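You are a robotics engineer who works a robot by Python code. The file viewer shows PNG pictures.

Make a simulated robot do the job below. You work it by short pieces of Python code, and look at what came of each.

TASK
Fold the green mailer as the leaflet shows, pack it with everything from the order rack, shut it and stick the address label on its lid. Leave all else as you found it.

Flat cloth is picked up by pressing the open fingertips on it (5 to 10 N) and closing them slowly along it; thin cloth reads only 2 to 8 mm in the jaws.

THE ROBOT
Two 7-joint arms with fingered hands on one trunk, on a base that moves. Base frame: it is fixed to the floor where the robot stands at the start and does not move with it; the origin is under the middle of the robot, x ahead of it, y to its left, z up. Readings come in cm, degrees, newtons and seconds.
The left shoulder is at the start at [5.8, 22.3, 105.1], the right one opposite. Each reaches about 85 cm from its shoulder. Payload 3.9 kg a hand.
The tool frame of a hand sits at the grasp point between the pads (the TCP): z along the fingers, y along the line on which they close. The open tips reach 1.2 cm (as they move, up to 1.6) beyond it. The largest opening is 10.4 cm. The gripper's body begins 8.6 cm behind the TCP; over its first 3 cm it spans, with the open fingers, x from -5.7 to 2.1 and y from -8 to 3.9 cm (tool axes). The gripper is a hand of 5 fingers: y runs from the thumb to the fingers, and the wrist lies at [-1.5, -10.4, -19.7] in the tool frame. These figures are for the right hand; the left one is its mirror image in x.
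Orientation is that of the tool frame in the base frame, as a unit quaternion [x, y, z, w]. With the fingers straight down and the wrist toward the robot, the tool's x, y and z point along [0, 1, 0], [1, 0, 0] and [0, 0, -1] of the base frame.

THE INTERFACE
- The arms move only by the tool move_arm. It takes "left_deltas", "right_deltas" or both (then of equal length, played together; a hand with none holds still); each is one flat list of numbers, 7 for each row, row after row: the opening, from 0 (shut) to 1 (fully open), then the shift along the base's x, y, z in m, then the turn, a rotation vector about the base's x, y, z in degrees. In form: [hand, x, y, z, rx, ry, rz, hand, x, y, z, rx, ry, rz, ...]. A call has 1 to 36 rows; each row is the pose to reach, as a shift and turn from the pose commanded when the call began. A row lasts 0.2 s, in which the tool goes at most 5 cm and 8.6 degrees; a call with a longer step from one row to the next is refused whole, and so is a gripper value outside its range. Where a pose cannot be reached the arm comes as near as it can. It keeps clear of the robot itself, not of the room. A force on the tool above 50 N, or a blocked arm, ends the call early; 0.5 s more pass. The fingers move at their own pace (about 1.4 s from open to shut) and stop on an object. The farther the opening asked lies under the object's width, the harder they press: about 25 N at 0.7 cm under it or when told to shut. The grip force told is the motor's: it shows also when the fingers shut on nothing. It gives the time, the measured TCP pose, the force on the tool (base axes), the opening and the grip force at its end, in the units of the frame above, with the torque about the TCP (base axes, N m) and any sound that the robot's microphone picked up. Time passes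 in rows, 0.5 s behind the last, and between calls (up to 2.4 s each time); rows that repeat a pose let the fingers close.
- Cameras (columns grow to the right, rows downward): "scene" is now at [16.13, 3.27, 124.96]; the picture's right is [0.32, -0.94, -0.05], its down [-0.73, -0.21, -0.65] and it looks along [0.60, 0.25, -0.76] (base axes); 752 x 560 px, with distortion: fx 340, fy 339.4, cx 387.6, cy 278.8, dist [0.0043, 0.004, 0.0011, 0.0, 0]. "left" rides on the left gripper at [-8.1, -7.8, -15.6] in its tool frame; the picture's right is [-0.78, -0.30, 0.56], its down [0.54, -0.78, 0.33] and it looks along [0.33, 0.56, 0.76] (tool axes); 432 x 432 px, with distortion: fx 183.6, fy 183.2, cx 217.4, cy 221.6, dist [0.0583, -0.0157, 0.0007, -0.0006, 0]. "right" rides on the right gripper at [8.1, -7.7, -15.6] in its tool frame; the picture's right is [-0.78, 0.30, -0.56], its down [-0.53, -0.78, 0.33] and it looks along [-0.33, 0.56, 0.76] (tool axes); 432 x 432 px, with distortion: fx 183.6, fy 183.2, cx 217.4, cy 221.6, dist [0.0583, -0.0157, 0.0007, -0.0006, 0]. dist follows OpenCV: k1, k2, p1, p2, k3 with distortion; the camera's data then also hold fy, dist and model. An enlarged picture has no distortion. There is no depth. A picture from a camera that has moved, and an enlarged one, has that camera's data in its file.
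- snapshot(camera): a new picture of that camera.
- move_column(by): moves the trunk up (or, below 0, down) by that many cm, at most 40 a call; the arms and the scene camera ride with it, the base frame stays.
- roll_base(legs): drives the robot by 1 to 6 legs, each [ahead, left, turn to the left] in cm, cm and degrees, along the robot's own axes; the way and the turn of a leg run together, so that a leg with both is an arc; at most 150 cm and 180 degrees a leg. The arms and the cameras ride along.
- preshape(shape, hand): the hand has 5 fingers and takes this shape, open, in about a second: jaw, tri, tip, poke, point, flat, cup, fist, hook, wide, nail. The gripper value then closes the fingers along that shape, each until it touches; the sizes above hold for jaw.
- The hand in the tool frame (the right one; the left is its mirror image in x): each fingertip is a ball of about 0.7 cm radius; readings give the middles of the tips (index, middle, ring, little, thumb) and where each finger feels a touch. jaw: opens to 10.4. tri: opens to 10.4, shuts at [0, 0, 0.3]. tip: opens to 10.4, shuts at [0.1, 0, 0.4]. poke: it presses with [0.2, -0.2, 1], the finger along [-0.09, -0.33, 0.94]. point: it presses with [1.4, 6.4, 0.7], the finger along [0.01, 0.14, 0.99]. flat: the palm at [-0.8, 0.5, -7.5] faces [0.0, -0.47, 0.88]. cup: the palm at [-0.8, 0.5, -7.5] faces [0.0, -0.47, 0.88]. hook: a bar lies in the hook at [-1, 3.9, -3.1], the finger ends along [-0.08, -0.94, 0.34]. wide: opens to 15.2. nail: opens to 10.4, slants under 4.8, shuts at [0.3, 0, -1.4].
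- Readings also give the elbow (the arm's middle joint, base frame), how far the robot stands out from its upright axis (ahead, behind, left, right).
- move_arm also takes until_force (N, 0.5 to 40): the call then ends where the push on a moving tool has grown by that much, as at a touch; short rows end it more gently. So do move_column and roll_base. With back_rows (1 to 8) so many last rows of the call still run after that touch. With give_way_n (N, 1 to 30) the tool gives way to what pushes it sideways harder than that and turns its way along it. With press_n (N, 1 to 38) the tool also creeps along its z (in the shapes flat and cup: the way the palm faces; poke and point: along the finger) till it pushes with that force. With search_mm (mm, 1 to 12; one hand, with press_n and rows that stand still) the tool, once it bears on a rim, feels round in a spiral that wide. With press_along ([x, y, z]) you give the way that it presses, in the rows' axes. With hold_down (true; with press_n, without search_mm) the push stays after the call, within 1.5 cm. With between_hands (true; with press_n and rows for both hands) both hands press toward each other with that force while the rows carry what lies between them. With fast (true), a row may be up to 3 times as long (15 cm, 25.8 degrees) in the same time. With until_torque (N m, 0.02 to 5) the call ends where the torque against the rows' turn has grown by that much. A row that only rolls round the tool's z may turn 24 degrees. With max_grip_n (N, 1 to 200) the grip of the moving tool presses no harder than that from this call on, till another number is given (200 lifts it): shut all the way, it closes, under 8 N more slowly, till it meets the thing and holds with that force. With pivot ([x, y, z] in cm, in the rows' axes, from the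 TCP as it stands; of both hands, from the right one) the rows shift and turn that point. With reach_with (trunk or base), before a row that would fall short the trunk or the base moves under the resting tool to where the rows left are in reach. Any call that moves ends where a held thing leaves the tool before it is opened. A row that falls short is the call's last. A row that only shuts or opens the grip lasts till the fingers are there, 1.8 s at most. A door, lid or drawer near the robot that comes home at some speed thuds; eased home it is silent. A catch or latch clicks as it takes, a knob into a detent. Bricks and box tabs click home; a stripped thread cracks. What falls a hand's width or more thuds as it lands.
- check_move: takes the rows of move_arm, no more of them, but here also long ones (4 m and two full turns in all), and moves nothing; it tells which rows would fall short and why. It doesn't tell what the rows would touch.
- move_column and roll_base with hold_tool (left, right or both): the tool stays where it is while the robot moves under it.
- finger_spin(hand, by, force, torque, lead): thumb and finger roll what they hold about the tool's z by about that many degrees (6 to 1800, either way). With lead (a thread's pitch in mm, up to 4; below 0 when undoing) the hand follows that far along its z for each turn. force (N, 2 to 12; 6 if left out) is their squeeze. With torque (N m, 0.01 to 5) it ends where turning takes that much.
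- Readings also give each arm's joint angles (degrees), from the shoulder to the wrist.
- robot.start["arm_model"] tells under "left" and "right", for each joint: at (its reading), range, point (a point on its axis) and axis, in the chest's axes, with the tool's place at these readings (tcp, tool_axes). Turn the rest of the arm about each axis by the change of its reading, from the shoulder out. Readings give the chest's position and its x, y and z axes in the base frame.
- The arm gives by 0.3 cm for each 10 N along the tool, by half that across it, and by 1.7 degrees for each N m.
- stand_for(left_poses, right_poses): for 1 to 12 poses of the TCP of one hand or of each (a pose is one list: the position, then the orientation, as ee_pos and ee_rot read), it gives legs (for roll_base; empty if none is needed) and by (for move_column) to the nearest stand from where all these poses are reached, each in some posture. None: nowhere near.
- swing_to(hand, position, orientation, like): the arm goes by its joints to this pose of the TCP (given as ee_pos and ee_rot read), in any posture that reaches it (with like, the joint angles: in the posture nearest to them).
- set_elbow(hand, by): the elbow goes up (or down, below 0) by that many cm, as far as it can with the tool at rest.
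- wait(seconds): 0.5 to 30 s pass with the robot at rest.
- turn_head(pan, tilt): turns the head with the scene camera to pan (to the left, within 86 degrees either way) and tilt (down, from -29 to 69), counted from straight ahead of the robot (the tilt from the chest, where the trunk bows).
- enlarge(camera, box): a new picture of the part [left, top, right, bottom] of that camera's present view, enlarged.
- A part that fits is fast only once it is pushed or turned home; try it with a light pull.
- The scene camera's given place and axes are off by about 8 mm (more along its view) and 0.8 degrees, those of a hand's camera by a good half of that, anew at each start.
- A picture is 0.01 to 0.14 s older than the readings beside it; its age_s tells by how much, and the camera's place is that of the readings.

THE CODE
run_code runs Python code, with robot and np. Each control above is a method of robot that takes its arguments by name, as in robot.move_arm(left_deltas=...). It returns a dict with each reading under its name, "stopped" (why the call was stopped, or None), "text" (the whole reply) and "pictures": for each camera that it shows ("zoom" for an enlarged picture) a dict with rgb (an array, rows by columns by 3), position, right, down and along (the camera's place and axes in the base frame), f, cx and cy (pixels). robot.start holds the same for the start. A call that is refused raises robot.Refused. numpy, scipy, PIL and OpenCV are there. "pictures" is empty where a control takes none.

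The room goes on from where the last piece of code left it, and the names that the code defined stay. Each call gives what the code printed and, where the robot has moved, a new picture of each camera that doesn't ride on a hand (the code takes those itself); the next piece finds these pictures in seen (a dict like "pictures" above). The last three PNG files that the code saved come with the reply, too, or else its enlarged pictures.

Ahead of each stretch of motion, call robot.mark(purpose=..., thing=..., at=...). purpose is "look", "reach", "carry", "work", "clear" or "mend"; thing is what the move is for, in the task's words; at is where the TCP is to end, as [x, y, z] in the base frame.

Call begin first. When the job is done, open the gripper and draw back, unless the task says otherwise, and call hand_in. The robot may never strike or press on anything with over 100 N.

Request:
begin()

```text
The code runs in /workdir/runs/start0.
time_s: 0.0
left_ee_pos: [35.1, 45.69, 96.46]
left_ee_rot: [0.707, 0.707, -0.002, -0.001]
left_wrist_force: [-0.3, 0.1, -1.6]
left_ft_torque: [-0.03, -0.01, 0.02]
left_width: 10.37
left_grasp_force: 0.1
left_shape: jaw
left_fingertips: [[-0.5, 5.8, 0.29], [1.1, 5.9, 0.36], [2.82, 5.99, -0.04], [4.31, 5.7, -1.78], [-0.02, -5.85, 0.13]]
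left_joint angles: [7.1, 65.4, 49.2, 124.2, 77.9, -106.1, 15.1]
left_elbow: [6.6, 52.83, 93.02]
right_ee_pos: [43.57, 0.83, 98.04]
right_ee_rot: [0.707, 0.708, -0.002, 0.001]
right_wrist_force: [1.2, 0.5, 0.1]
right_ft_torque: [-0.01, 0.01, 0.0]
right_width: 10.34
right_grasp_force: 0.1
right_shape: jaw
right_fingertips: [[0.59, 5.74, 0.33], [-1.03, 5.91, 0.31], [-2.84, 5.85, -0.03], [-4.31, 5.77, -1.9], [0.08, -5.91, 0.22]]
right_joint angles: [106.4, 16.3, -71.7, 115.6, -113.5, 109.4, -89.5]
right_elbow: [37.59, -29.65, 109.64]
trunk travel left (down, up): [-17.5, 21.6]
robot x, y, heading: [-0.01, 0.21, 0.1]
stands out: [51.3, 42.4, 59.7, 36.0]
chest position: [1.99, 0.21, 105.63]
chest axes: [[0.9859, -0.0003, -0.1675], [0.0, 1.0, -0.0019], [0.1675, 0.0019, 0.9859]]
head pan, tilt: [19.1, 40.4]
at 0 s; pictures: scene
```

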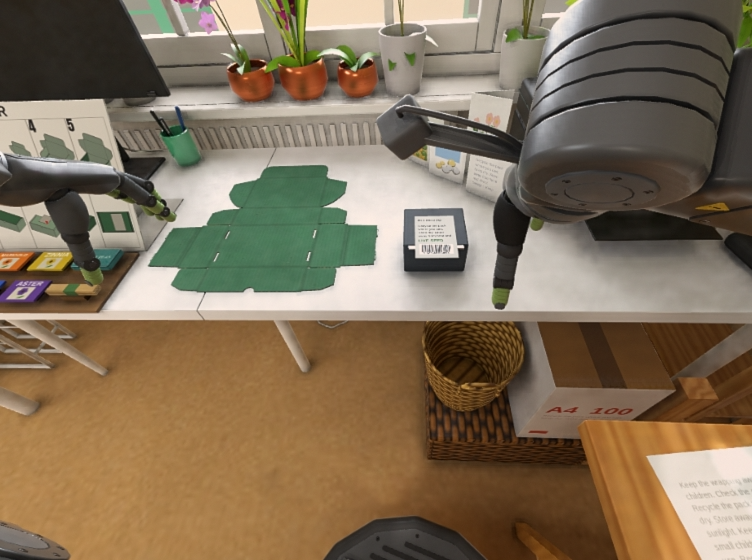

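```python
import json
print({k:(v if k not in('pictures','arm_model','text') else '...') for k,v in robot.start.items()})
print(robot.start['arm_model'])
p=robot.start['pictures']['scene']; print({k:v for k,v in p.items() if k!='rgb'})
from PIL import Image
def sv(p,name): Image.fromarray(p['rgb']).save(name)
z=robot.enlarge(camera='scene',box=[0,80,200,320]); sv(z['pictures']['zoom'],'a.png')
z=robot.enlarge(camera='scene',box=[130,140,400,320]); sv(z['pictures']['zoom'],'b.png')
print({k:v for k,v in z['pictures']['zoom'].items() if k!='rgb'}, z['pictures']['zoom']['rgb'].shape)
z=robot.snapshot(camera='left'); sv(z['pictures']['left'],'c.png')
```

```text
{'stopped': None, 'text': '...', 'time_s': 0.0, 'left_ee_pos': [35.1, 45.69, 96.46], 'left_ee_rot': [0.707, 0.707, -0.002, -0.001], 'left_wrist_force': [-0.3, 0.1, -1.6], 'left_ft_torque': [-0.03, -0.01, 0.02], 'left_width': 10.37, 'left_grasp_force': 0.1, 'left_shape': 'jaw', 'left_fingertips': [[-0.5, 5.8, 0.29], [1.1, 5.9, 0.36], [2.82, 5.99, -0.04], [4.31, 5.7, -1.78], [-0.02, -5.85, 0.13]], 'left_joint angles': [7.1, 65.4, 49.2, 124.2, 77.9, -106.1, 15.1], 'left_elbow': [6.6, 52.83, 93.02], 'right_ee_pos': [43.57, 0.83, 98.04], 'right_ee_rot': [0.707, 0.708, -0.002, 0.001], 'right_wrist_force': [1.2, 0.5, 0.1], 'right_ft_torque': [-0.01, 0.01, 0.0], 'right_width': 10.34, 'right_grasp_force': 0.1, 'right_shape': 'jaw', 'right_fingertips': [[0.59, 5.74, 0.33], [-1.03, 5.91, 0.31], [-2.84, 5.85, -0.03], [-4.31, 5.77, -1.9], [0.08, -5.91, 0.22]], 'right_joint angles': [106.4, 16.3, -71.7, 115.6, -113.5, 109.4, -89.5], 'right_elbow': [37.59, -29.65, 109.64], 'trunk travel left (down, up)': [-17.5, 21.6], 'robot x, y, heading': [-0.01, 0.21, 0.1], 'stands out': [51.3, 42.4, 59.7, 36.0], 'chest position': [1.99, 0.21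, 105.63], 'chest axes': [[0.9859, -0.0003, -0.1675], [0.0, 1.0, -0.0019], [0.1675, 0.0019, 0.9859]], 'head pan, tilt': [19.1, 40.4], 'pictures': '...', 'arm_model': '...'}
{'left': {'at': [7.15, 65.38, 49.2, 124.21, 77.9, -106.1, 15.06], 'range': [[-66.0, 170.0], [-23.0, 147.0], [-147.0, 147.0], [2.0, 144.0], [-164.0, 164.0], [-115.0, 115.0], [-172.0, 172.0]], 'point': [[3.88, 15.15, 0.08], [3.88, 22.1, 0.09], [4.39, 31.04, -3.95], [6.7, 52.54, -11.86], [11.63, 51.96, -3.32], [20.59, 46.78, 14.45], [24.59, 46.79, 10.68]], 'axis': [[0.0003, -1.0, -0.0019], [0.9921, 0.0001, 0.1254], [-0.052, -0.9099, 0.4115], [0.8256, -0.271, -0.495], [-0.4355, 0.2518, -0.8643], [-0.1779, -0.9652, -0.1916], [-0.7271, -0.0023, 0.6866]], 'slides': [False, False, False, False, False, False, False], 'tcp': [34.19, 45.34, -3.25], 'tool_axes': [[-0.0005, 1.0, 0.0028], [0.9859, 0.0, 0.1675], [0.1675, 0.0029, -0.9859]]}, 'right': {'at': [106.41, 16.32, -71.69, 115.58, -113.46, 109.36, -89.5], 'range': [[-66.0, 170.0], [-23.0, 147.0], [-147.0, 147.0], [2.0, 144.0], [-164.0, 164.0], [-115.0, 115.0], [-172.0, 172.0]], 'point': [[3.89, -15.56, 0.02], [3.89, -22.51, 0.01], [12.94, -25.27, 2.67], [34.38, -29.9, 9.66], [33.79, -20.5, 12.65], [28.71, -1.12, 17.26], [32.7, -1.1, 13.48]], 'axis': [[0.0003, -1.0, -0.0019], [0.2835, 0.0019, -0.959], [0.9204, -0.2812, 0.2715], [-0.3537, -0.3033, 0.8848], [-0.2472, 0.9426, 0.2243], [-0.6867, -0.0071, -0.7269], [0.7269, 0.0023, -0.6868]], 'slides': [False, False, False, False, False, False, False], 'tcp': [42.3, 0.44, -0.44], 'tool_axes': [[-0.0006, 1.0, 0.0027], [0.9859, 0.0002, 0.1672], [0.1672, 0.0027, -0.9859]]}}
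{'position': array([ 16.13,   3.27, 124.96]), 'right': array([ 0.3227, -0.945 , -0.053 ]), 'down': array([-0.7315, -0.2135, -0.6475]), 'along': array([ 0.6006,  0.2477, -0.7602]), 'f': 340.0, 'cx': 387.6, 'cy': 278.8, 'fy': 339.4, 'dist': array([0.0043, 0.004 , 0.0011, 0.    , 0.    ]), 'model': 'radial', 'age_s': 0.099}
{'position': array([ 16.13,   3.27, 124.96]), 'right': array([ 0.3227, -0.945 , -0.053 ]), 'down': array([-0.7315, -0.2135, -0.6475]), 'along': array([ 0.6006,  0.2477, -0.7602]), 'f': 950.4, 'cx': 717.3, 'cy': 417.1, 'age_s': 0.099} (561, 752, 3)
at 0 s; pictures: a.png, b.png, c.png
```

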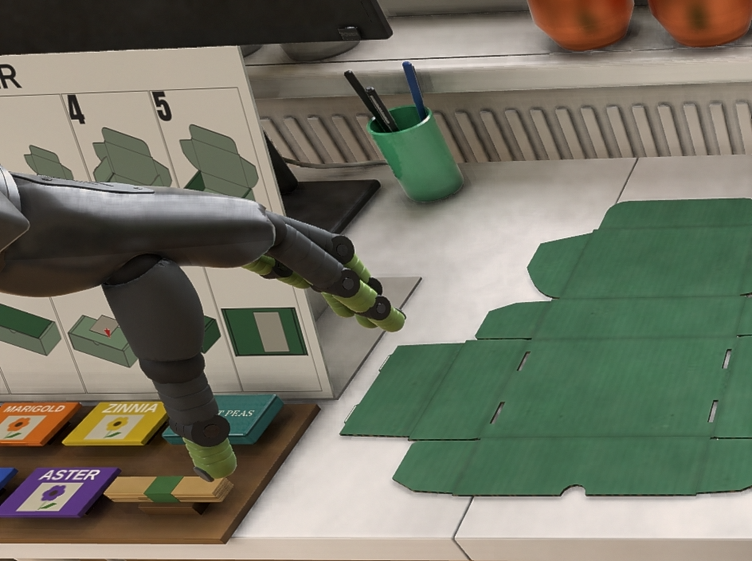

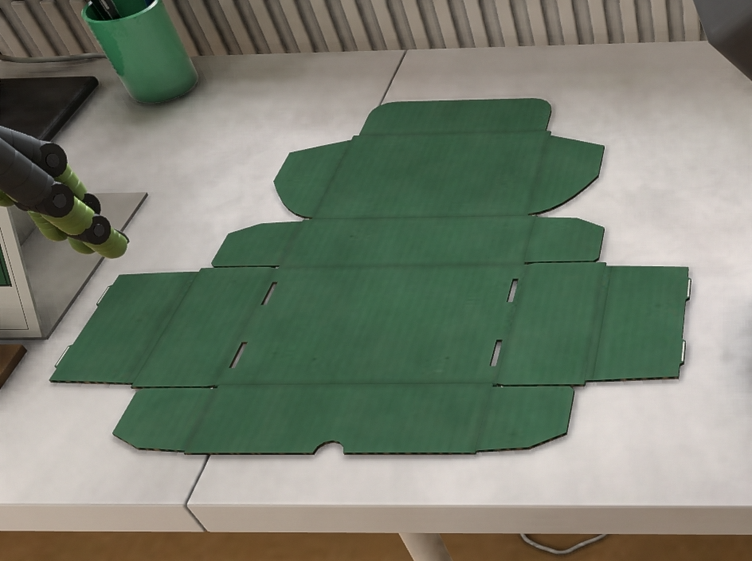

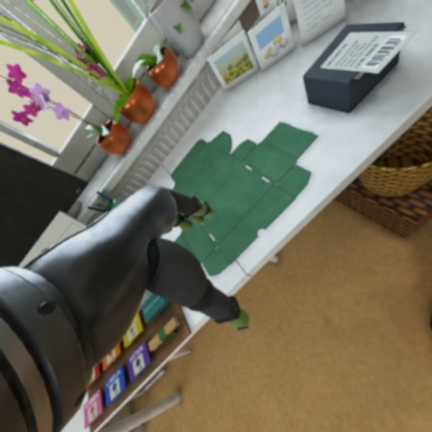

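```python
z=robot.snapshot(camera='right'); sv(z['pictures']['right'],'c.png'); pr0=z['pictures']['right']
pl0=robot.snapshot(camera='left')['pictures']['left']
ps0=robot.snapshot(camera='scene')['pictures']['scene']
pz0=robot.enlarge(camera='scene',box=[130,140,400,320])['pictures']['zoom']
robot.mark(purpose='look',thing='leaflet and order rack',at=[35.1,45.7,96.5])
r=robot.turn_head(pan=52,tilt=30)
print(r['text'])
```

```text
time_s: 1.4
left_ee_pos: [35.13, 45.67, 96.42]
left_ee_rot: [0.707, 0.707, -0.002, -0.001]
left_wrist_force: [-0.7, -0.7, -0.3]
left_ft_torque: [0.02, 0.0, 0.02]
left_width: 10.37
left_grasp_force: 0.1
left_shape: jaw
left_fingertips: [[-0.5, 5.8, 0.29], [1.1, 5.9, 0.36], [2.82, 5.99, -0.04], [4.31, 5.7, -1.78], [-0.02, -5.85, 0.13]]
left_joint angles: [7.1, 65.4, 49.1, 124.2, 77.9, -106.0, 15.1]
left_elbow: [6.6, 52.83, 93.02]
right_ee_pos: [43.61, 0.8, 98.03]
right_ee_rot: [0.707, 0.708, -0.002, 0.001]
right_wrist_force: [0.8, 0.3, 0.4]
right_ft_torque: [0.0, -0.02, 0.03]
right_width: 10.34
right_grasp_force: 0.0
right_shape: jaw
right_fingertips: [[0.59, 5.74, 0.33], [-1.03, 5.91, 0.31], [-2.84, 5.85, -0.03], [-4.31, 5.77, -1.9], [0.08, -5.91, 0.22]]
right_joint angles: [106.4, 16.4, -71.7, 115.5, -113.4, 109.3, -89.6]
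right_elbow: [37.59, -29.65, 109.64]
trunk travel left (down, up): [-17.5, 21.6]
robot x, y, heading: [-0.01, 0.21, 0.1]
stands out: [51.3, 42.4, 59.7, 36.0]
chest position: [1.98, 0.21, 105.63]
chest axes: [[0.9859, -0.0003, -0.1675], [0.0, 1.0, -0.002], [0.1675, 0.0019, 0.9859]]
head pan, tilt: [52.0, 30.0]
at 1 s; pictures: scene, c.png
```

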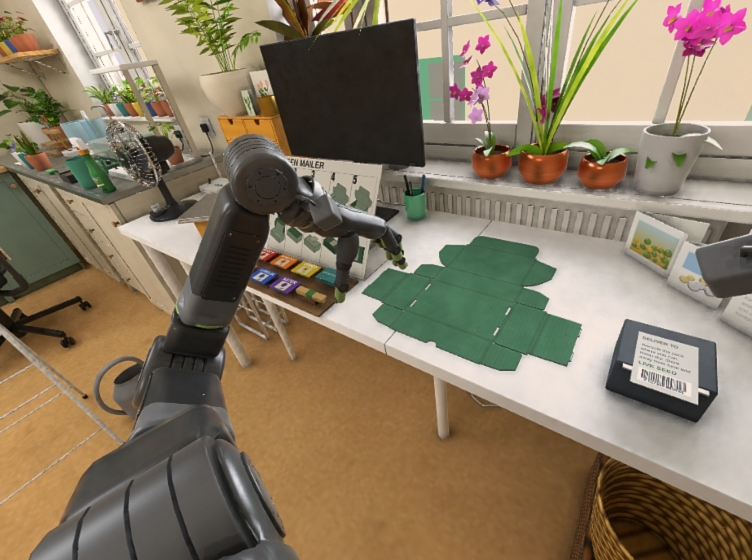

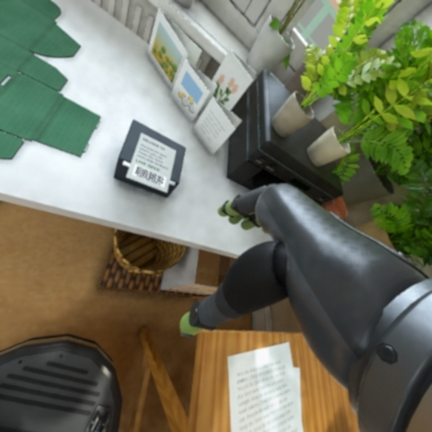

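```python
import cv2
ps1=seen['scene']
def K(p): return np.array([[p['f'],0,p['cx']],[0,p.get('fy',p['f']),p['cy']],[0,0,1.]])
def Rm(p): return np.array([p['right'],p['down'],p['along']])
def ray(p,u,v):
    d=p.get('dist',None)
    d=np.zeros(5) if d is None else np.array(d,float)
    n=cv2.undistortPoints(np.array([[[u,v]]],float),K(p),d)[0,0]
    w=Rm(p).T@np.array([n[0],n[1],1.]); return np.array(p['position'],float),w/np.linalg.norm(w)
def onz(p,u,v,z):
    o,w=ray(p,u,v); return o+w*(z-o[2])/w[2]
def proj(p,X):
    X=np.atleast_2d(np.array(X,float)); d=p.get('dist',None)
    d=np.zeros(5) if d is None else np.array(d,float)
    c=(X-p['position'])@Rm(p).T
    return cv2.projectPoints(c,np.zeros(3),np.zeros(3),K(p),d)[0][:,0]
def tri(obs):
    A=np.zeros((3,3));b=np.zeros(3)
    for p,u,v in obs:
        o,w=ray(p,u,v); M=np.eye(3)-np.outer(w,w); A+=M;b+=M@o
    X=np.linalg.solve(A,b)
    return X,[np.round(proj(p,X)[0]-[u,v],1) for p,u,v in obs]
def crop(p,box,s,name=None,grid=None):
    im=Image.fromarray(p['rgb']).crop(box); im=im.resize((int(im.width*s),int(im.height*s)),Image.BICUBIC)
    if name: im.save(name)
    return im
crop(pl0,(150,90,350,290),4,'a.png'); crop(pr0,(0,0,200,200),4,'b.png')
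z=robot.enlarge(camera='scene',box=[230,140,400,325]); sv(z['pictures']['zoom'],'c.png')
```

```text
at 1 s; pictures: a.png, b.png, c.png
```

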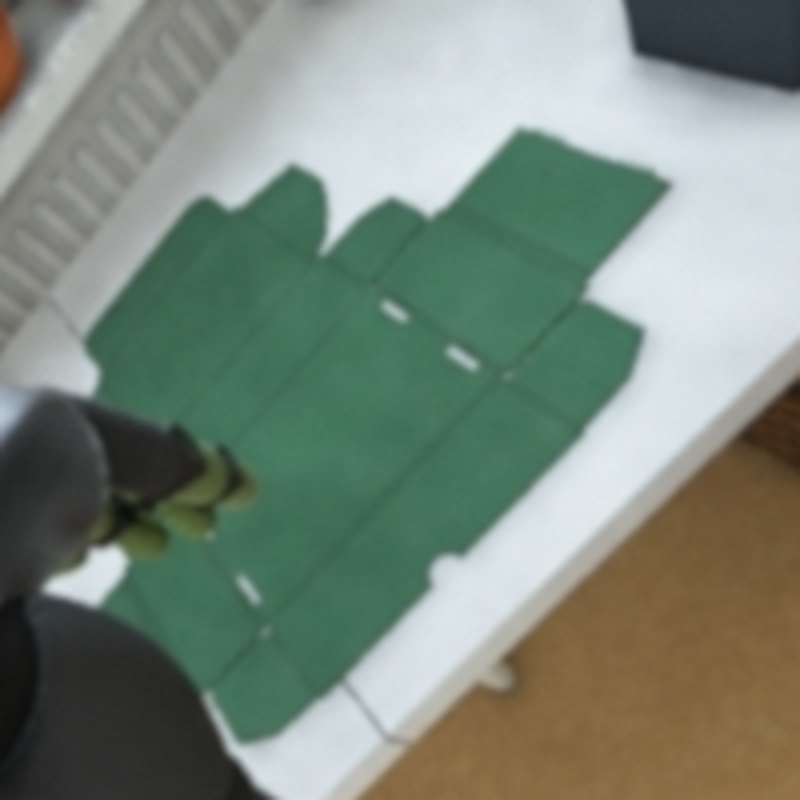

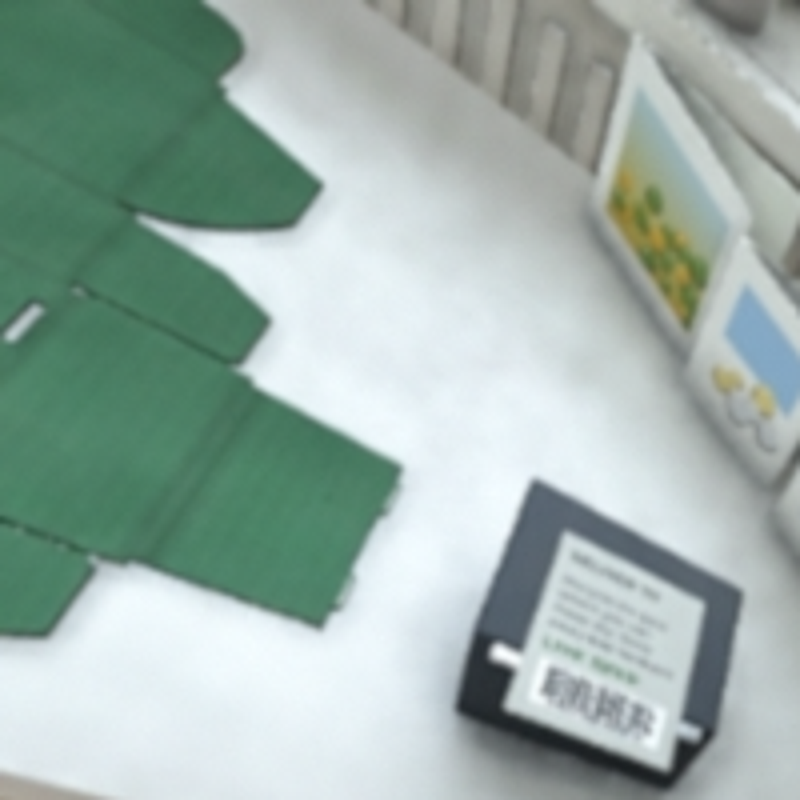

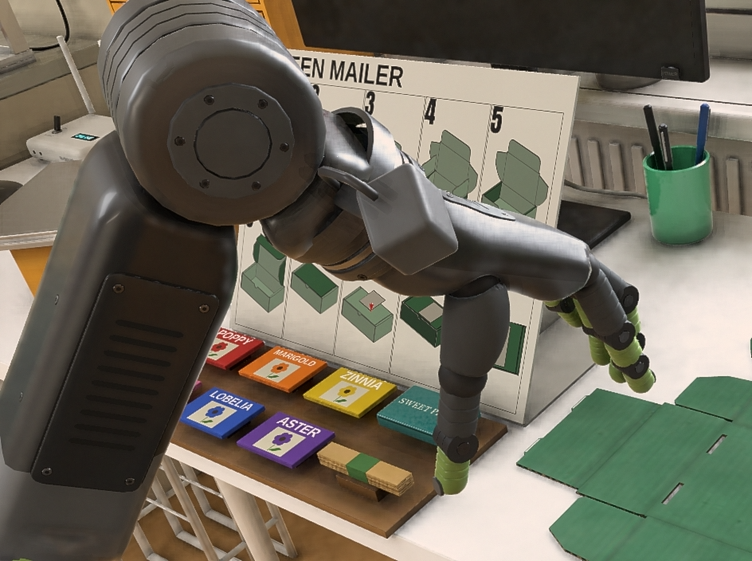

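```python
np.set_printoptions(precision=2,suppress=True,linewidth=160)
L=lambda u,v:(pl0,150+u/4-.5,90+v/4-.5); Rr=lambda u,v:(pr0,u/4-.5,v/4-.5)
print(tri([(pz0,690,267),L(521,128),Rr(402,467)]))
print(tri([(pz0,679,377),L(671,183),Rr(323,629)]))
print(tri([(pz0,513,290),L(395,311),Rr(24,322)]))
print(tri([(pz0,605,146),L(293,165),Rr(323,185)]))
print(tri([(pz0,238,354),L(248,589)]))
print(tri([(pz0,114,433),L(243,741)]))
```

```text
(array([70.2 , 27.37, 74.64]), [array([-5.7,  0. ]), array([ 0.3, -0. ]), array([2.2, 0.9])])
(array([58.99, 24.09, 74.31]), [array([-4.9, -1.1]), array([0.9, 0.5]), array([2.4, 0.1])])
(array([63.74, 39.94, 74.81]), [array([-4.3, -0.6]), array([0.6, 0.1]), array([2.3, 0.6])])
(array([83.97, 40.71, 74.82]), [array([-4.5, -0.1]), array([ 0.2, -0.1]), array([1.8, 1.2])])
(array([52.  , 57.52, 74.29]), [array([ 0.7, -1.7]), array([0.3, 0.5])])
(array([42.74, 61.17, 74.4 ]), [array([ 2.7, -3.3]), array([0.3, 1.2])])
at 1 s; pictures: none, as the robot has not moved
```

```python
for n,(u,v) in dict(baseNL=(218,386),baseNR=(493,384),baseFL=(279,266),baseFR=(523,263),wingLn=(50,380),wingLf=(119,275),wingRn=(679,377),wingRf=(690,267),frontL=(185,453),frontR=(477,452),lidL=(357,136),lidR=(550,133),tuckL=(385,101),tuckR=(545,99),backL=(305,219),backR=(533,215),edgeL=(0,503),edgeR=(751,506)).items():
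    print(n,onz(pz0,u,v,74.6))
for n,(u,v) in dict(rackNR=(100,312),rackFR=(139,252),dispN=(404,271),dispR=(465,271),chair=(581,422),chair2=(751,428),chair3=(617,559)).items(): print(n,onz(ps0,u,v,74.6))
for n,(u,v) in dict(rackNR=(320,316),tableLeft=(120,230),rackL=(250,281)).items(): print(n,onz(ps1,u,v,74.6))
print(tri([(ps0,581,422),(pr0,196,331)]))
for n,(u,v) in dict(leg=(306,370),leg2=(103,373),base=(427,458),baseR=(585,462),robotfront=(400,517),chairleg=(520,527)).items(): print(n,onz(ps0,u,v,0))
```

```text
baseNL [48.35 56.46 74.6 ]
baseNR [54.32 36.48 74.6 ]
baseFL [61.34 60.37 74.6 ]
baseFR [67.18 40.43 74.6 ]
wingLn [45.19 69.64 74.6 ]
wingLf [56.64 73.17 74.6 ]
wingRn [58.75 23.59 74.6 ]
wingRf [70.36 26.94 74.6 ]
frontL [42.29 54.56 74.6 ]
frontR [48.29 34.56 74.6 ]
lidL [79.89 64.69 74.6 ]
lidR [85.03 46.45 74.6 ]
tuckL [86.08 65.38 74.6 ]
tuckR [90.36 49.54 74.6 ]
backL [67.4  61.98 74.6 ]
backR [73.18 42.45 74.6 ]
edgeL [34.94 64.17 74.6 ]
edgeR [49.41 15.16 74.6 ]
rackNR [32.86 69.43 74.6 ]
rackFR [47.95 74.9  74.6 ]
dispN [58.75 17.21 74.6 ]
dispR [62.07  5.77 74.6 ]
chair [ 38.72 -14.62  74.6 ]
chair2 [ 44.83 -35.39  74.6 ]
chair3 [ 24.49 -17.92  74.6 ]
rackNR [33.25 70.07 74.6 ]
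tableLeft [ -0.96 183.84  74.6 ]
rackL [26.08 99.21 74.6 ]
(array([ 39.15, -14.53,  72.44]), [array([-6.4,  1.8]), array([ 4.1, -0.5])])
leg [60.49 59.83  0.  ]
leg2 [ 34.44 139.54  -0.  ]
base [44.68  6.22  0.  ]
baseR [ 59.47 -42.02   0.  ]
robotfront [26.59  9.89  0.  ]
chairleg [ 35.56 -24.     0.  ]
at 1 s; pictures: none, as the robot has not moved
```

```python
def brief(r,h=('left','right')):
    s=f"t={r['time_s']} stopped={r['stopped']}"
    for k in h:
        s+=f"\n {k}: pos {r[k+'_ee_pos']} rot {r[k+'_ee_rot']} F {r[k+'_wrist_force']} T {r[k+'_ft_torque']} w {r[k+'_width']} g {r[k+'_grasp_force']} q {r[k+'_joint angles']} el {r[k+'_elbow']}"
    known=('time_s','stopped','text','pictures','trunk travel left (down, up)','robot x, y, heading','stands out','chest position','chest axes','head pan, tilt')
    for k,v in r.items():
        if k in known: continue
        if any(k.endswith(e) for e in('_ee_pos','_ee_rot','_wrist_force','_ft_torque','_width','_grasp_force','_joint angles','_elbow','_shape','_fingertips')): continue
        s+=f"\n {k}: {v}"
    print(s)
th=np.radians(16.6); n_=np.array([np.cos(th),np.sin(th)]); l_=np.array([-np.sin(th),np.cos(th)])
tg=17*n_+30*l_; print(tg)
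# arc leg: the way and the turn run together
a=th; M=np.array([[np.sin(a),-(1-np.cos(a))],[1-np.cos(a),np.sin(a)]])/a
leg=np.linalg.solve(M,tg-np.array([0,0.2])); print(leg)
robot.mark(purpose='reach',thing='green mailer',at=[*(tg+35.1*n_+45.5*l_),96.5])
r=robot.roll_base(legs=[[float(leg[0]),float(leg[1]),16.5]])
print(r['text'])
```

```text
[ 7.72 33.61]
[12.51 32.05]
time_s: 4.1
left_ee_pos: [28.3, 87.63, 96.33]
left_ee_rot: [0.598, 0.802, -0.002, 0.002]
left_wrist_force: [0.3, -0.7, -0.4]
left_ft_torque: [-0.02, 0.03, 0.01]
left_width: 10.37
left_grasp_force: 0.0
left_shape: jaw
left_fingertips: [[-0.5, 5.8, 0.29], [1.1, 5.9, 0.36], [2.82, 5.99, -0.04], [4.31, 5.7, -1.78], [-0.02, -5.85, 0.13]]
left_joint angles: [7.1, 65.4, 49.2, 124.1, 77.9, -106.1, 15.0]
left_elbow: [-1.23, 85.96, 92.94]
right_ee_pos: [49.15, 47.0, 98.05]
right_ee_rot: [0.598, 0.802, -0.002, 0.001]
right_wrist_force: [-0.6, 1.7, -0.1]
right_ft_torque: [0.01, 0.03, -0.02]
right_width: 10.34
right_grasp_force: 0.1
right_shape: jaw
right_fingertips: [[0.59, 5.74, 0.33], [-1.03, 5.91, 0.31], [-2.84, 5.85, -0.03], [-4.31, 5.77, -1.9], [0.08, -5.91, 0.22]]
right_joint angles: [106.4, 16.3, -71.7, 115.4, -113.4, 109.4, -89.6]
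right_elbow: [51.92, 15.93, 109.53]
trunk travel left (down, up): [-17.5, 21.6]
robot x, y, heading: [7.44, 34.09, 16.6]
stands out: [51.3, 42.4, 59.8, 35.9]
chest position: [9.2, 34.49, 105.68]
chest axes: [[0.9452, 0.2802, -0.1678], [-0.2847, 0.9586, -0.0026], [0.1601, 0.0502, 0.9858]]
head pan, tilt: [52.0, 29.9]
at 4 s; pictures: scene
```

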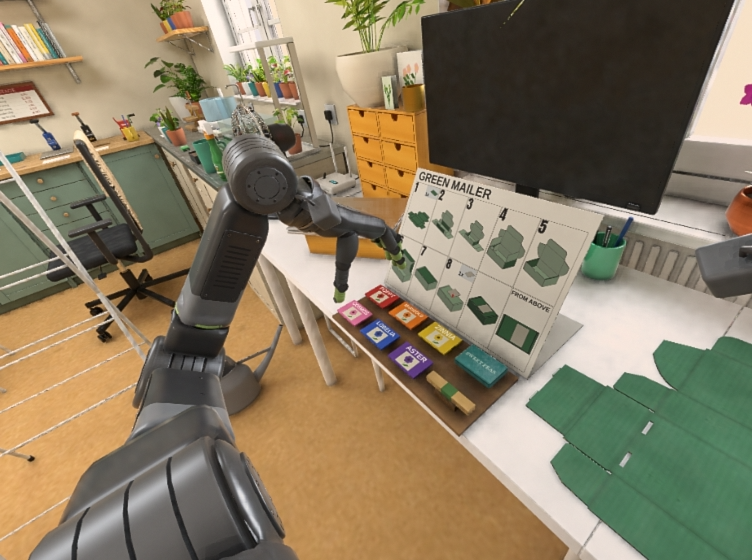

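```python
ps2=seen['scene']
z=robot.enlarge(camera='scene',box=[395,170,500,270]); sv(z['pictures']['zoom'],'a.png')
z=robot.enlarge(camera='scene',box=[470,195,595,305]); sv(z['pictures']['zoom'],'b.png')
z=robot.enlarge(camera='scene',box=[380,235,560,370]); sv(z['pictures']['zoom'],'c.png')
```

```text
at 4 s; pictures: a.png, b.png, c.png
```

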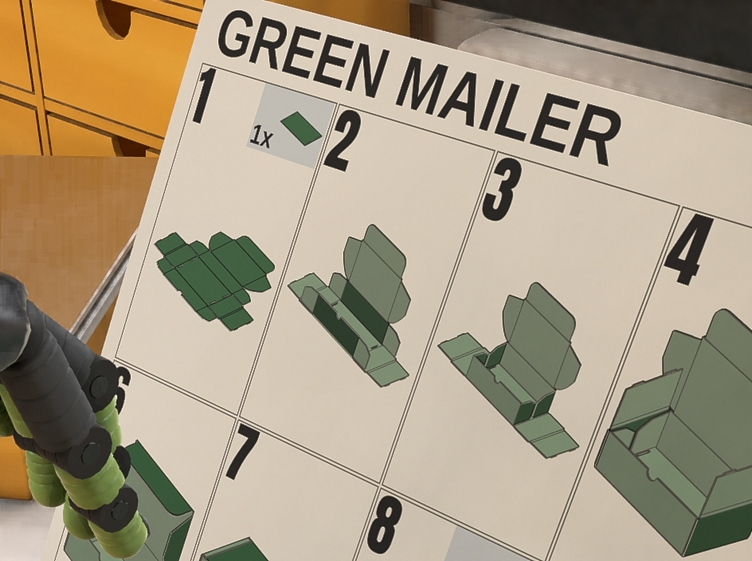

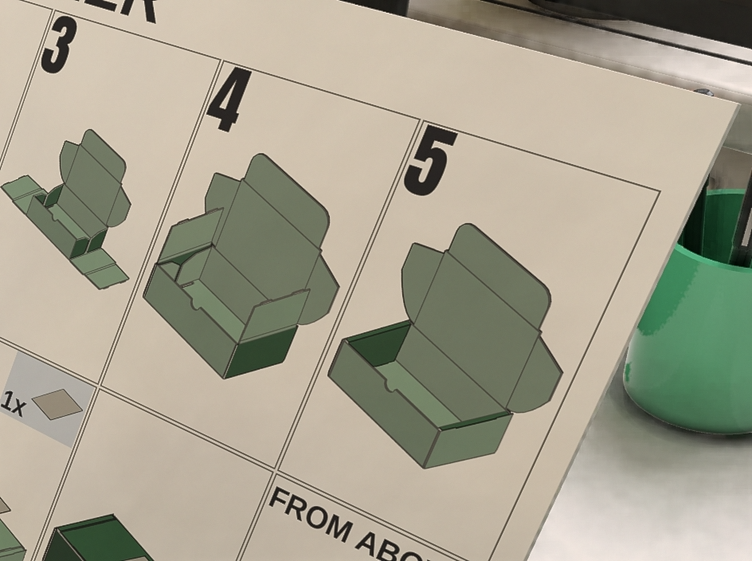

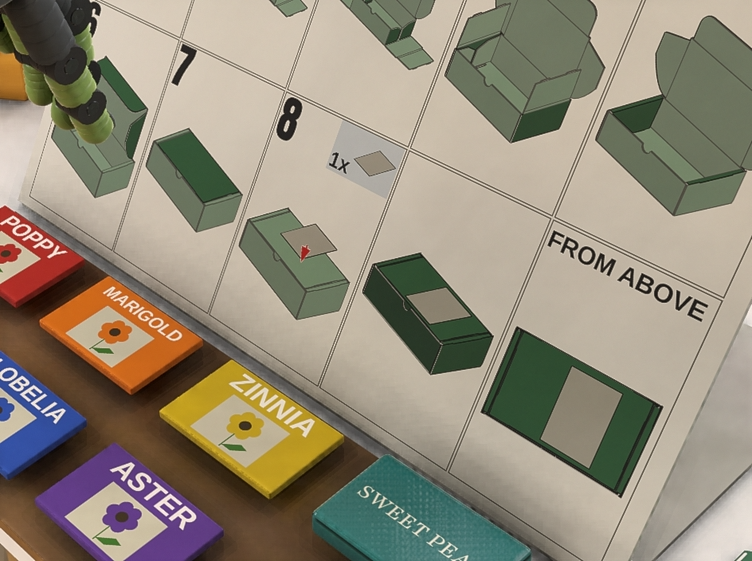

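```python
def zm(box,name,cam='scene'):
    p=robot.enlarge(camera=cam,box=box)['pictures']['zoom']; 
    if name: sv(p,name)
    return p
zm([428,203,488,253],'a.png'); zm([385,243,445,295],'b.png'); zm([483,218,573,292],'c.png')
```

```text
at 4 s; pictures: a.png, b.png, c.png
```

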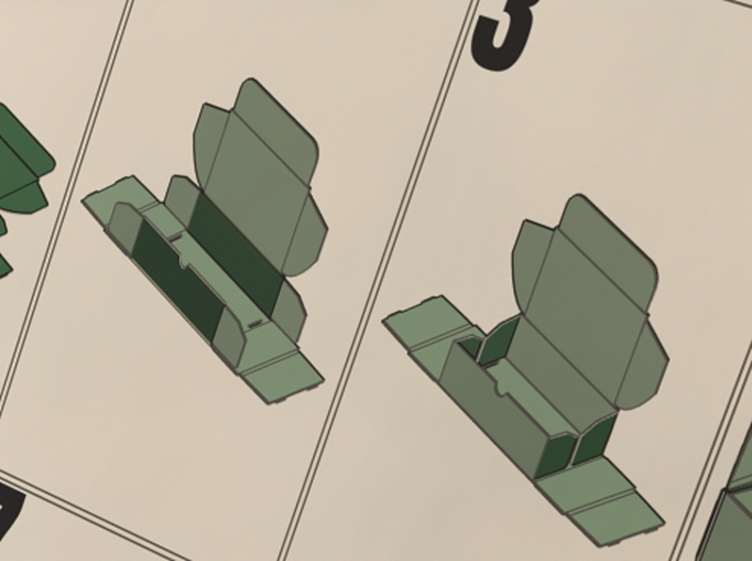

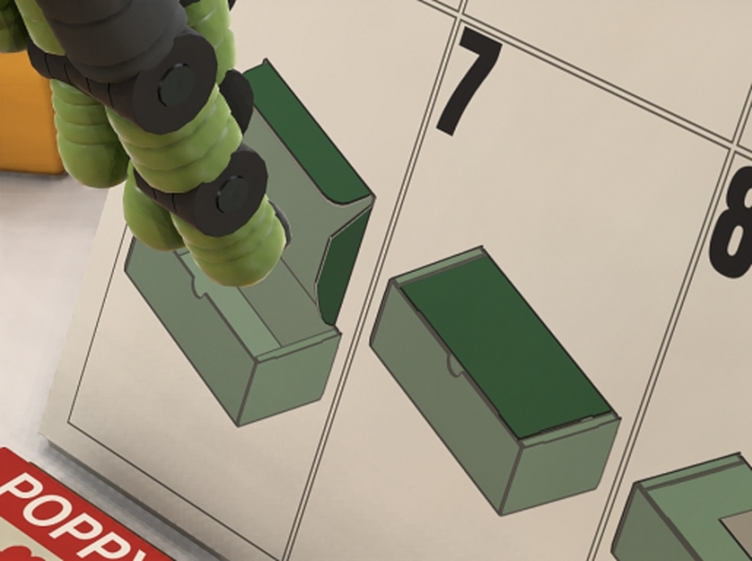

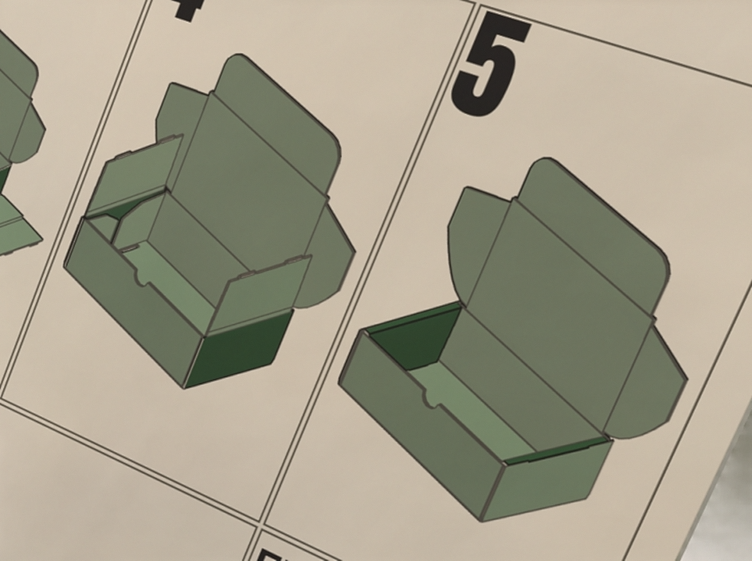

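```python
zm([435,280,545,360],'a.png'); pk1=zm([325,275,445,375],'b.png'); pk2=zm([385,315,525,440],'c.png')
```

```text
at 4 s; pictures: a.png, b.png, c.png
```

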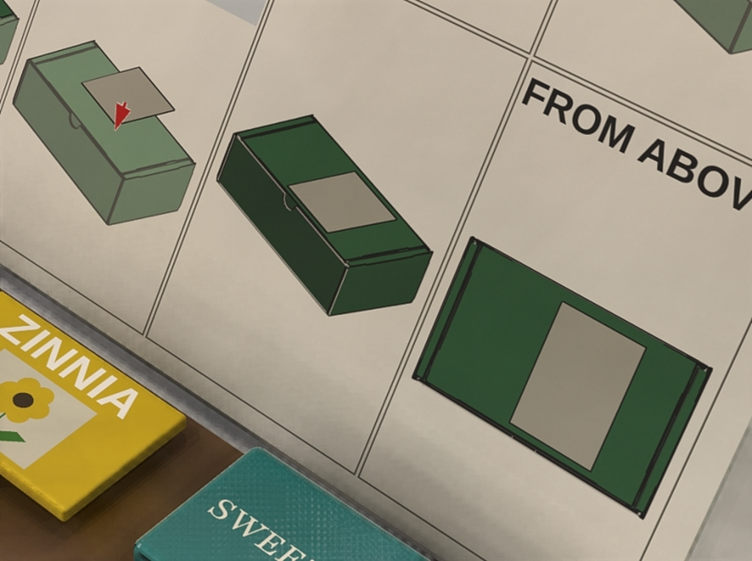

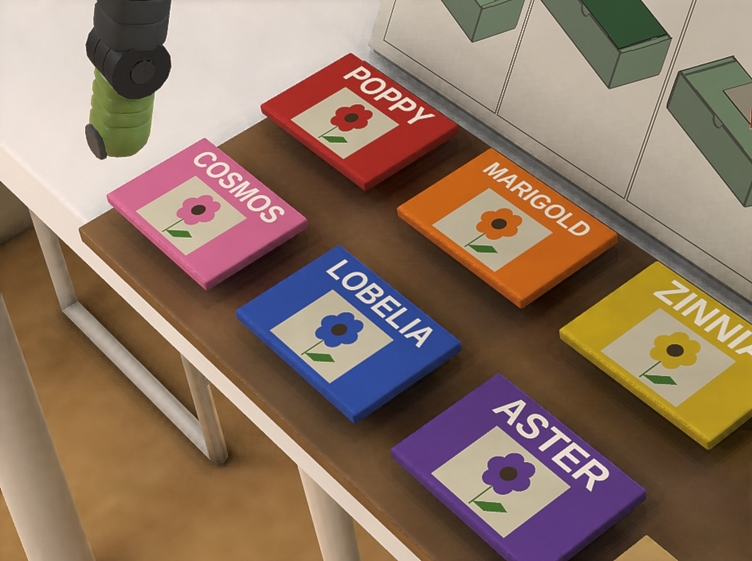

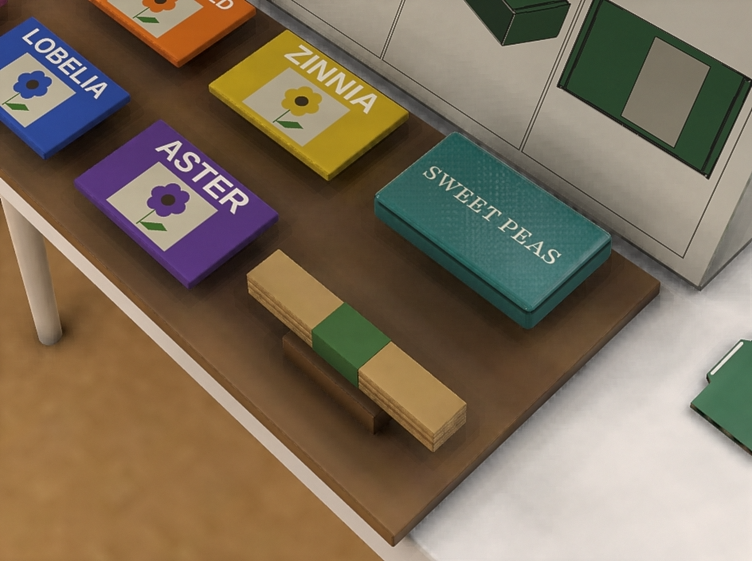

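```python
H=cv2.getPerspectiveTransform(np.float32([[472,237],[712,367],[643,517],[413,378]]),np.float32([[-10.6,7],[10.6,7],[10.6,-7],[-10.6,-7]]))
print(cv2.perspectiveTransform(np.float32([[[563,301],[645,345],[592,471],[510,423]]]),H))
pm2=zm([520,330,752,560],'a.png')
robot.mark(purpose='look',thing='green mailer',at=[49.15,47.0,98.05])
r=robot.turn_head(pan=0,tilt=42)
pr1=robot.snapshot(camera='right')['pictures']['right']; sv(pr1,'b.png')
pl1=robot.snapshot(camera='left')['pictures']['left']; sv(pl1,'c.png')
```

```text
[[[-1.69  5.87]
  [ 5.46  5.93]
  [ 5.71 -5.85]
  [-1.68 -5.94]]]
at 6 s; pictures: scene, a.png, b.png, c.png
```

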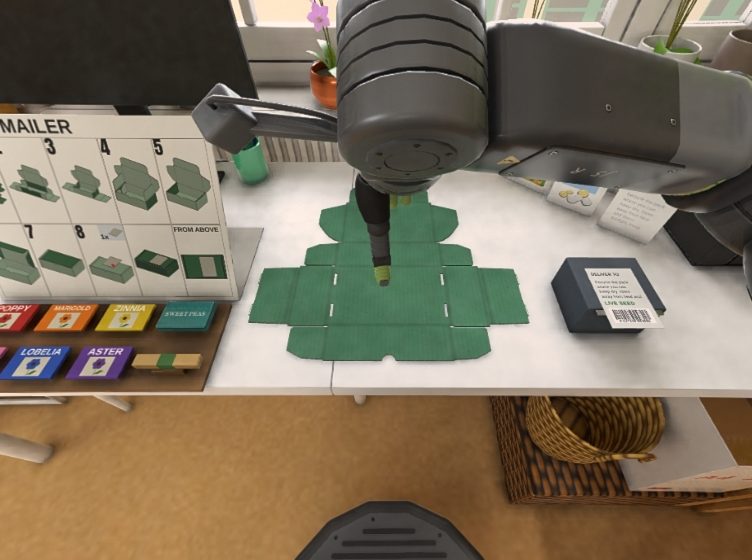

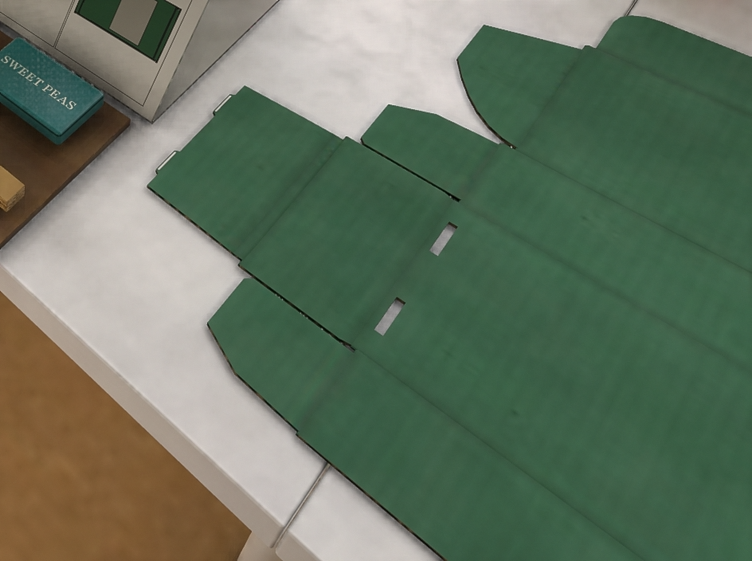

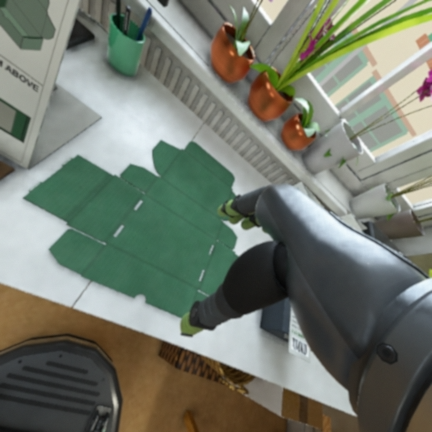

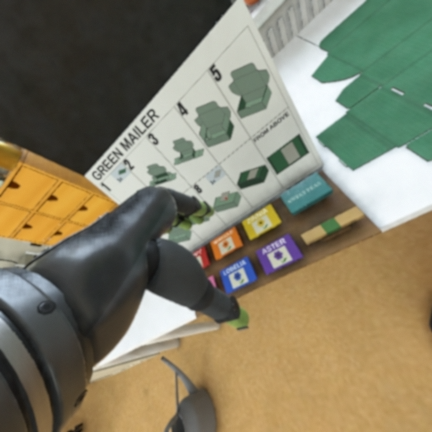

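```python
ps3=seen['scene']
pzL=zm([240,235,400,375],'a.png'); pzR=zm([385,235,545,375],'b.png'); pzB=zm([305,175,480,280],'c.png')
```

```text
at 6 s; pictures: a.png, b.png, c.png
```

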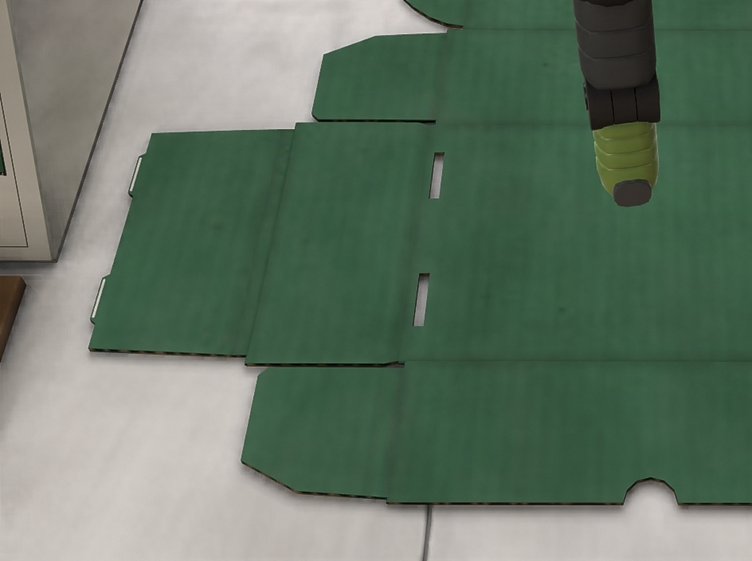

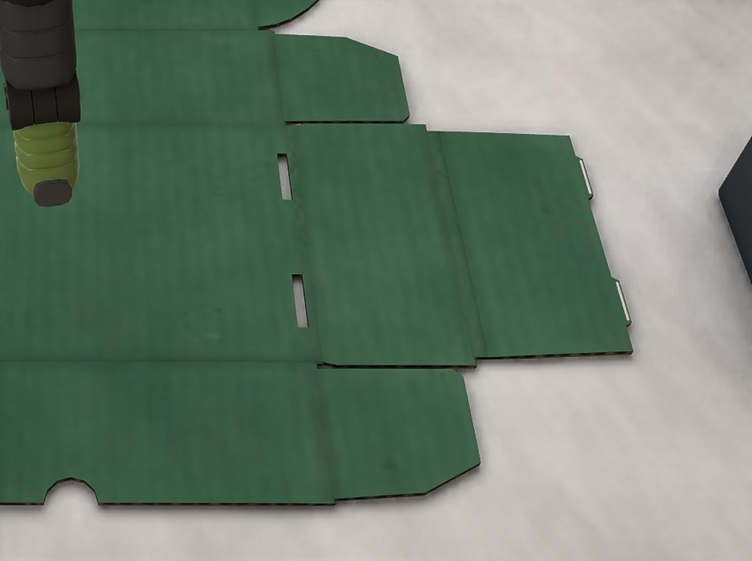

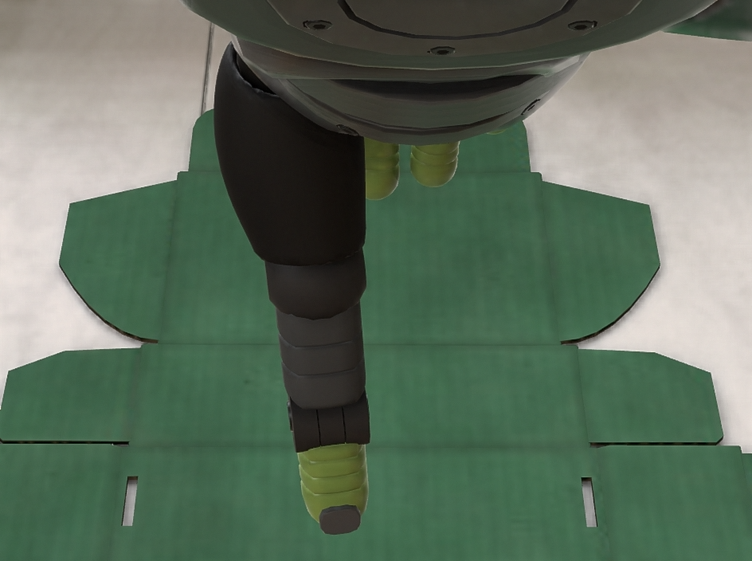

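```python
przA=zm([15,140,165,310],'a.png','right'); przB=zm([130,130,260,330],'b.png','right'); plzA=zm([300,0,432,180],'c.png','left')
print(przA['rgb'].shape)
```

```text
(432, 432, 3)
at 6 s; pictures: a.png, b.png, c.png
```

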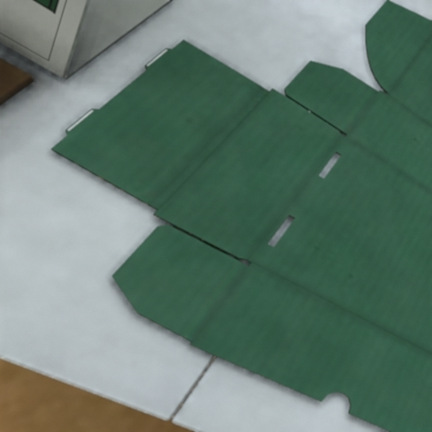

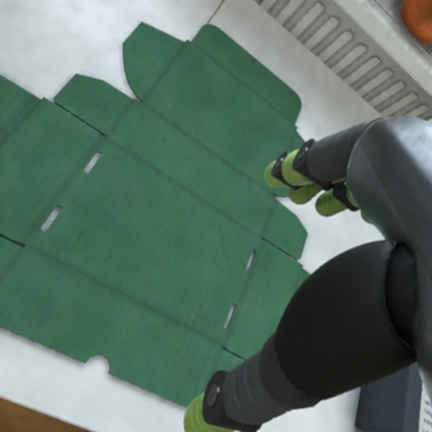

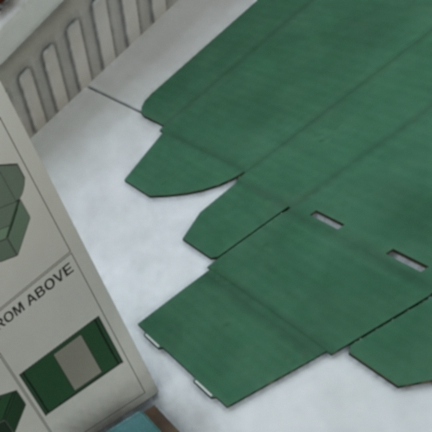

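```python
from scipy.spatial.transform import Rotation as Rot
from scipy.optimize import least_squares
O=np.array([7.44,34.09,0]); RW=Rot.from_euler('z',16.6,degrees=True)
def toW(X): return RW.inv().apply(np.array(X,float)-O)
def toB(X): return RW.apply(np.array(X,float))+O
CAL={'scene':np.zeros(6),'left':np.zeros(6),'right':np.zeros(6)}
def cw(p,cam,cal=None):
    c=(cal or CAL)[cam]; q=dict(p); R=Rm(p)
    U,_,Vt=np.linalg.svd(R); R=U@Vt
    pos=np.array(p['position'])+R.T@c[:3]; R2=Rot.from_rotvec(c[3:],degrees=True).as_matrix()@R
    q['position']=toW(pos); R2=RW.inv().apply(R2); q['right'],q['down'],q['along']=R2; return q
P=dict(pzL=(pzL,'scene'),pzR=(pzR,'scene'),pzB=(pzB,'scene'),pz0=(pz0,'scene'),pm2=(pm2,'scene'),przA=(przA,'right'),przB=(przB,'right'),plzA=(plzA,'left'),pr0=(pr0,'right'),pl0=(pl0,'left'))
l0=lambda u,v:(150+u/4-.5,90+v/4-.5); r0=lambda u,v:(u/4-.5,v/4-.5)
F=dict(
WLn=dict(pzL=(89,349),przA=(52,149),plzA=(228,405),pz0=(50,380),pm2=(148,186)),
WLf=dict(pzL=(152,133),przA=(184,40),plzA=(139,323),pz0=(119,275),pm2=(245,86)),
ELn=dict(pzL=(242,461),przA=(112,276),pz0=(113,433),pm2=(207,324),plzA=(399,387)),
sLn=dict(pzL=(421.5,300),przA=(281.5,231),przB=(52,218),plzA=(407,260),pz0=(238,354),pm2=(390,316)),
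sLf=dict(pzL=(437,175.5),przA=(330,165),przB=(93,162),plzA=(327,220),pz0=(269,293),pm2=(444,239)),
sRn=dict(pzR=(300,301),przB=(230,316),pz0=(496,353),pl0=l0(462,358)),
sRf=dict(pzR=(284,177),przB=(251,260),pz0=(513,290),pl0=l0(395,311),pr0=r0(24,322)),
LWL=dict(pzB=(70,204),przB=(142,22),plzA=(125,181),pz0=(289,153),pm2=(485,25)),
LWR=dict(pzB=(650,205),pz0=(605,146),pl0=l0(293,165),pr0=r0(323,185)),
EBL=dict(pzL=(324,55),przA=(310,61),przB=(76,74),plzA=(183,240),pm2=(389,105)),
WRn=dict(pzR=(633,351),pz0=(679,377),pr0=r0(323,629),pl0=l0(671,183)),
WRf=dict(pzR=(569,136),pz0=(690,267),pr0=r0(402,467),pl0=l0(521,128)),
FL=dict(pzL=(387,501),przA=(190,341),pz0=(185,451),pm2=(297,434)),
seam=dict(przA=(171,421),pz0=(187,504),pm2=(276,541)),
ERn=dict(pzR=(480,462),pz0=(568,433),pl0=l0(627,382)),
)
names=list(F)
def unpack(x): return {'scene':x[:6],'left':x[6:12],'right':x[12:18]},x[18:].reshape(-1,3)
def res(x):
    cal,X=unpack(x); C={k:cw(p,c,cal) for k,(p,c) in P.items()}; out=[]
    for n,Xi in zip(names,X):
        for k,uv in F[n].items(): out+=list((proj(C[k],Xi)[0]-uv)/(0.6 if k in('pr0','pl0') else 1.2))
    out+=list(cal['scene']/[.45,.45,.7,.5,.5,.5])+list(cal['left']/[.25,.25,.4,.3,.3,.3])+list(cal['right']/[.25,.25,.4,.3,.3,.3])
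    return np.array(out)
X0=[tri([(cw(*P[k]),*uv) for k,uv in F[n].items()])[0] for n in names]
s=least_squares(res,np.r_[np.zeros(18),np.ravel(X0)],loss='soft_l1')
cal,X=unpack(s.x); print(cal); CAL.update(cal)
for n,Xi in zip(names,X): print(n,Xi)
print(np.abs(s.fun).max(),np.sqrt((s.fun**2).mean()))
```

```text
{'scene': array([-0.03,  0.05, -0.1 ,  0.05, -0.08, -0.29]), 'left': array([ 0.13,  0.06, -0.32,  0.03, -0.13,  0.32]), 'right': array([ 0.27,  0.07,  0.29,  0.26, -0.23, -0.23])}
WLn [46.91 23.75 74.23]
WLf [58.92 23.66 74.35]
ELn [41.6  16.27 74.16]
sLn [49.31  9.7  74.29]
sLf [56.32  9.66 74.27]
sRn [ 49.24 -10.57  74.12]
sRf [ 56.26 -10.62  74.11]
LWL [76.22 14.61 74.29]
LWR [ 76.13 -15.86  74.17]
EBL [64.24 16.12 74.17]
WRn [ 46.69 -24.67  74.  ]
WRf [ 58.76 -24.73  74.07]
FL [39.92 10.2  74.03]
seam [35.41  8.48 73.4 ]
ERn [ 41.65 -17.11  73.68]
20.423545519325852 1.9152210871740667
at 6 s; pictures: none, as the robot has not moved
```

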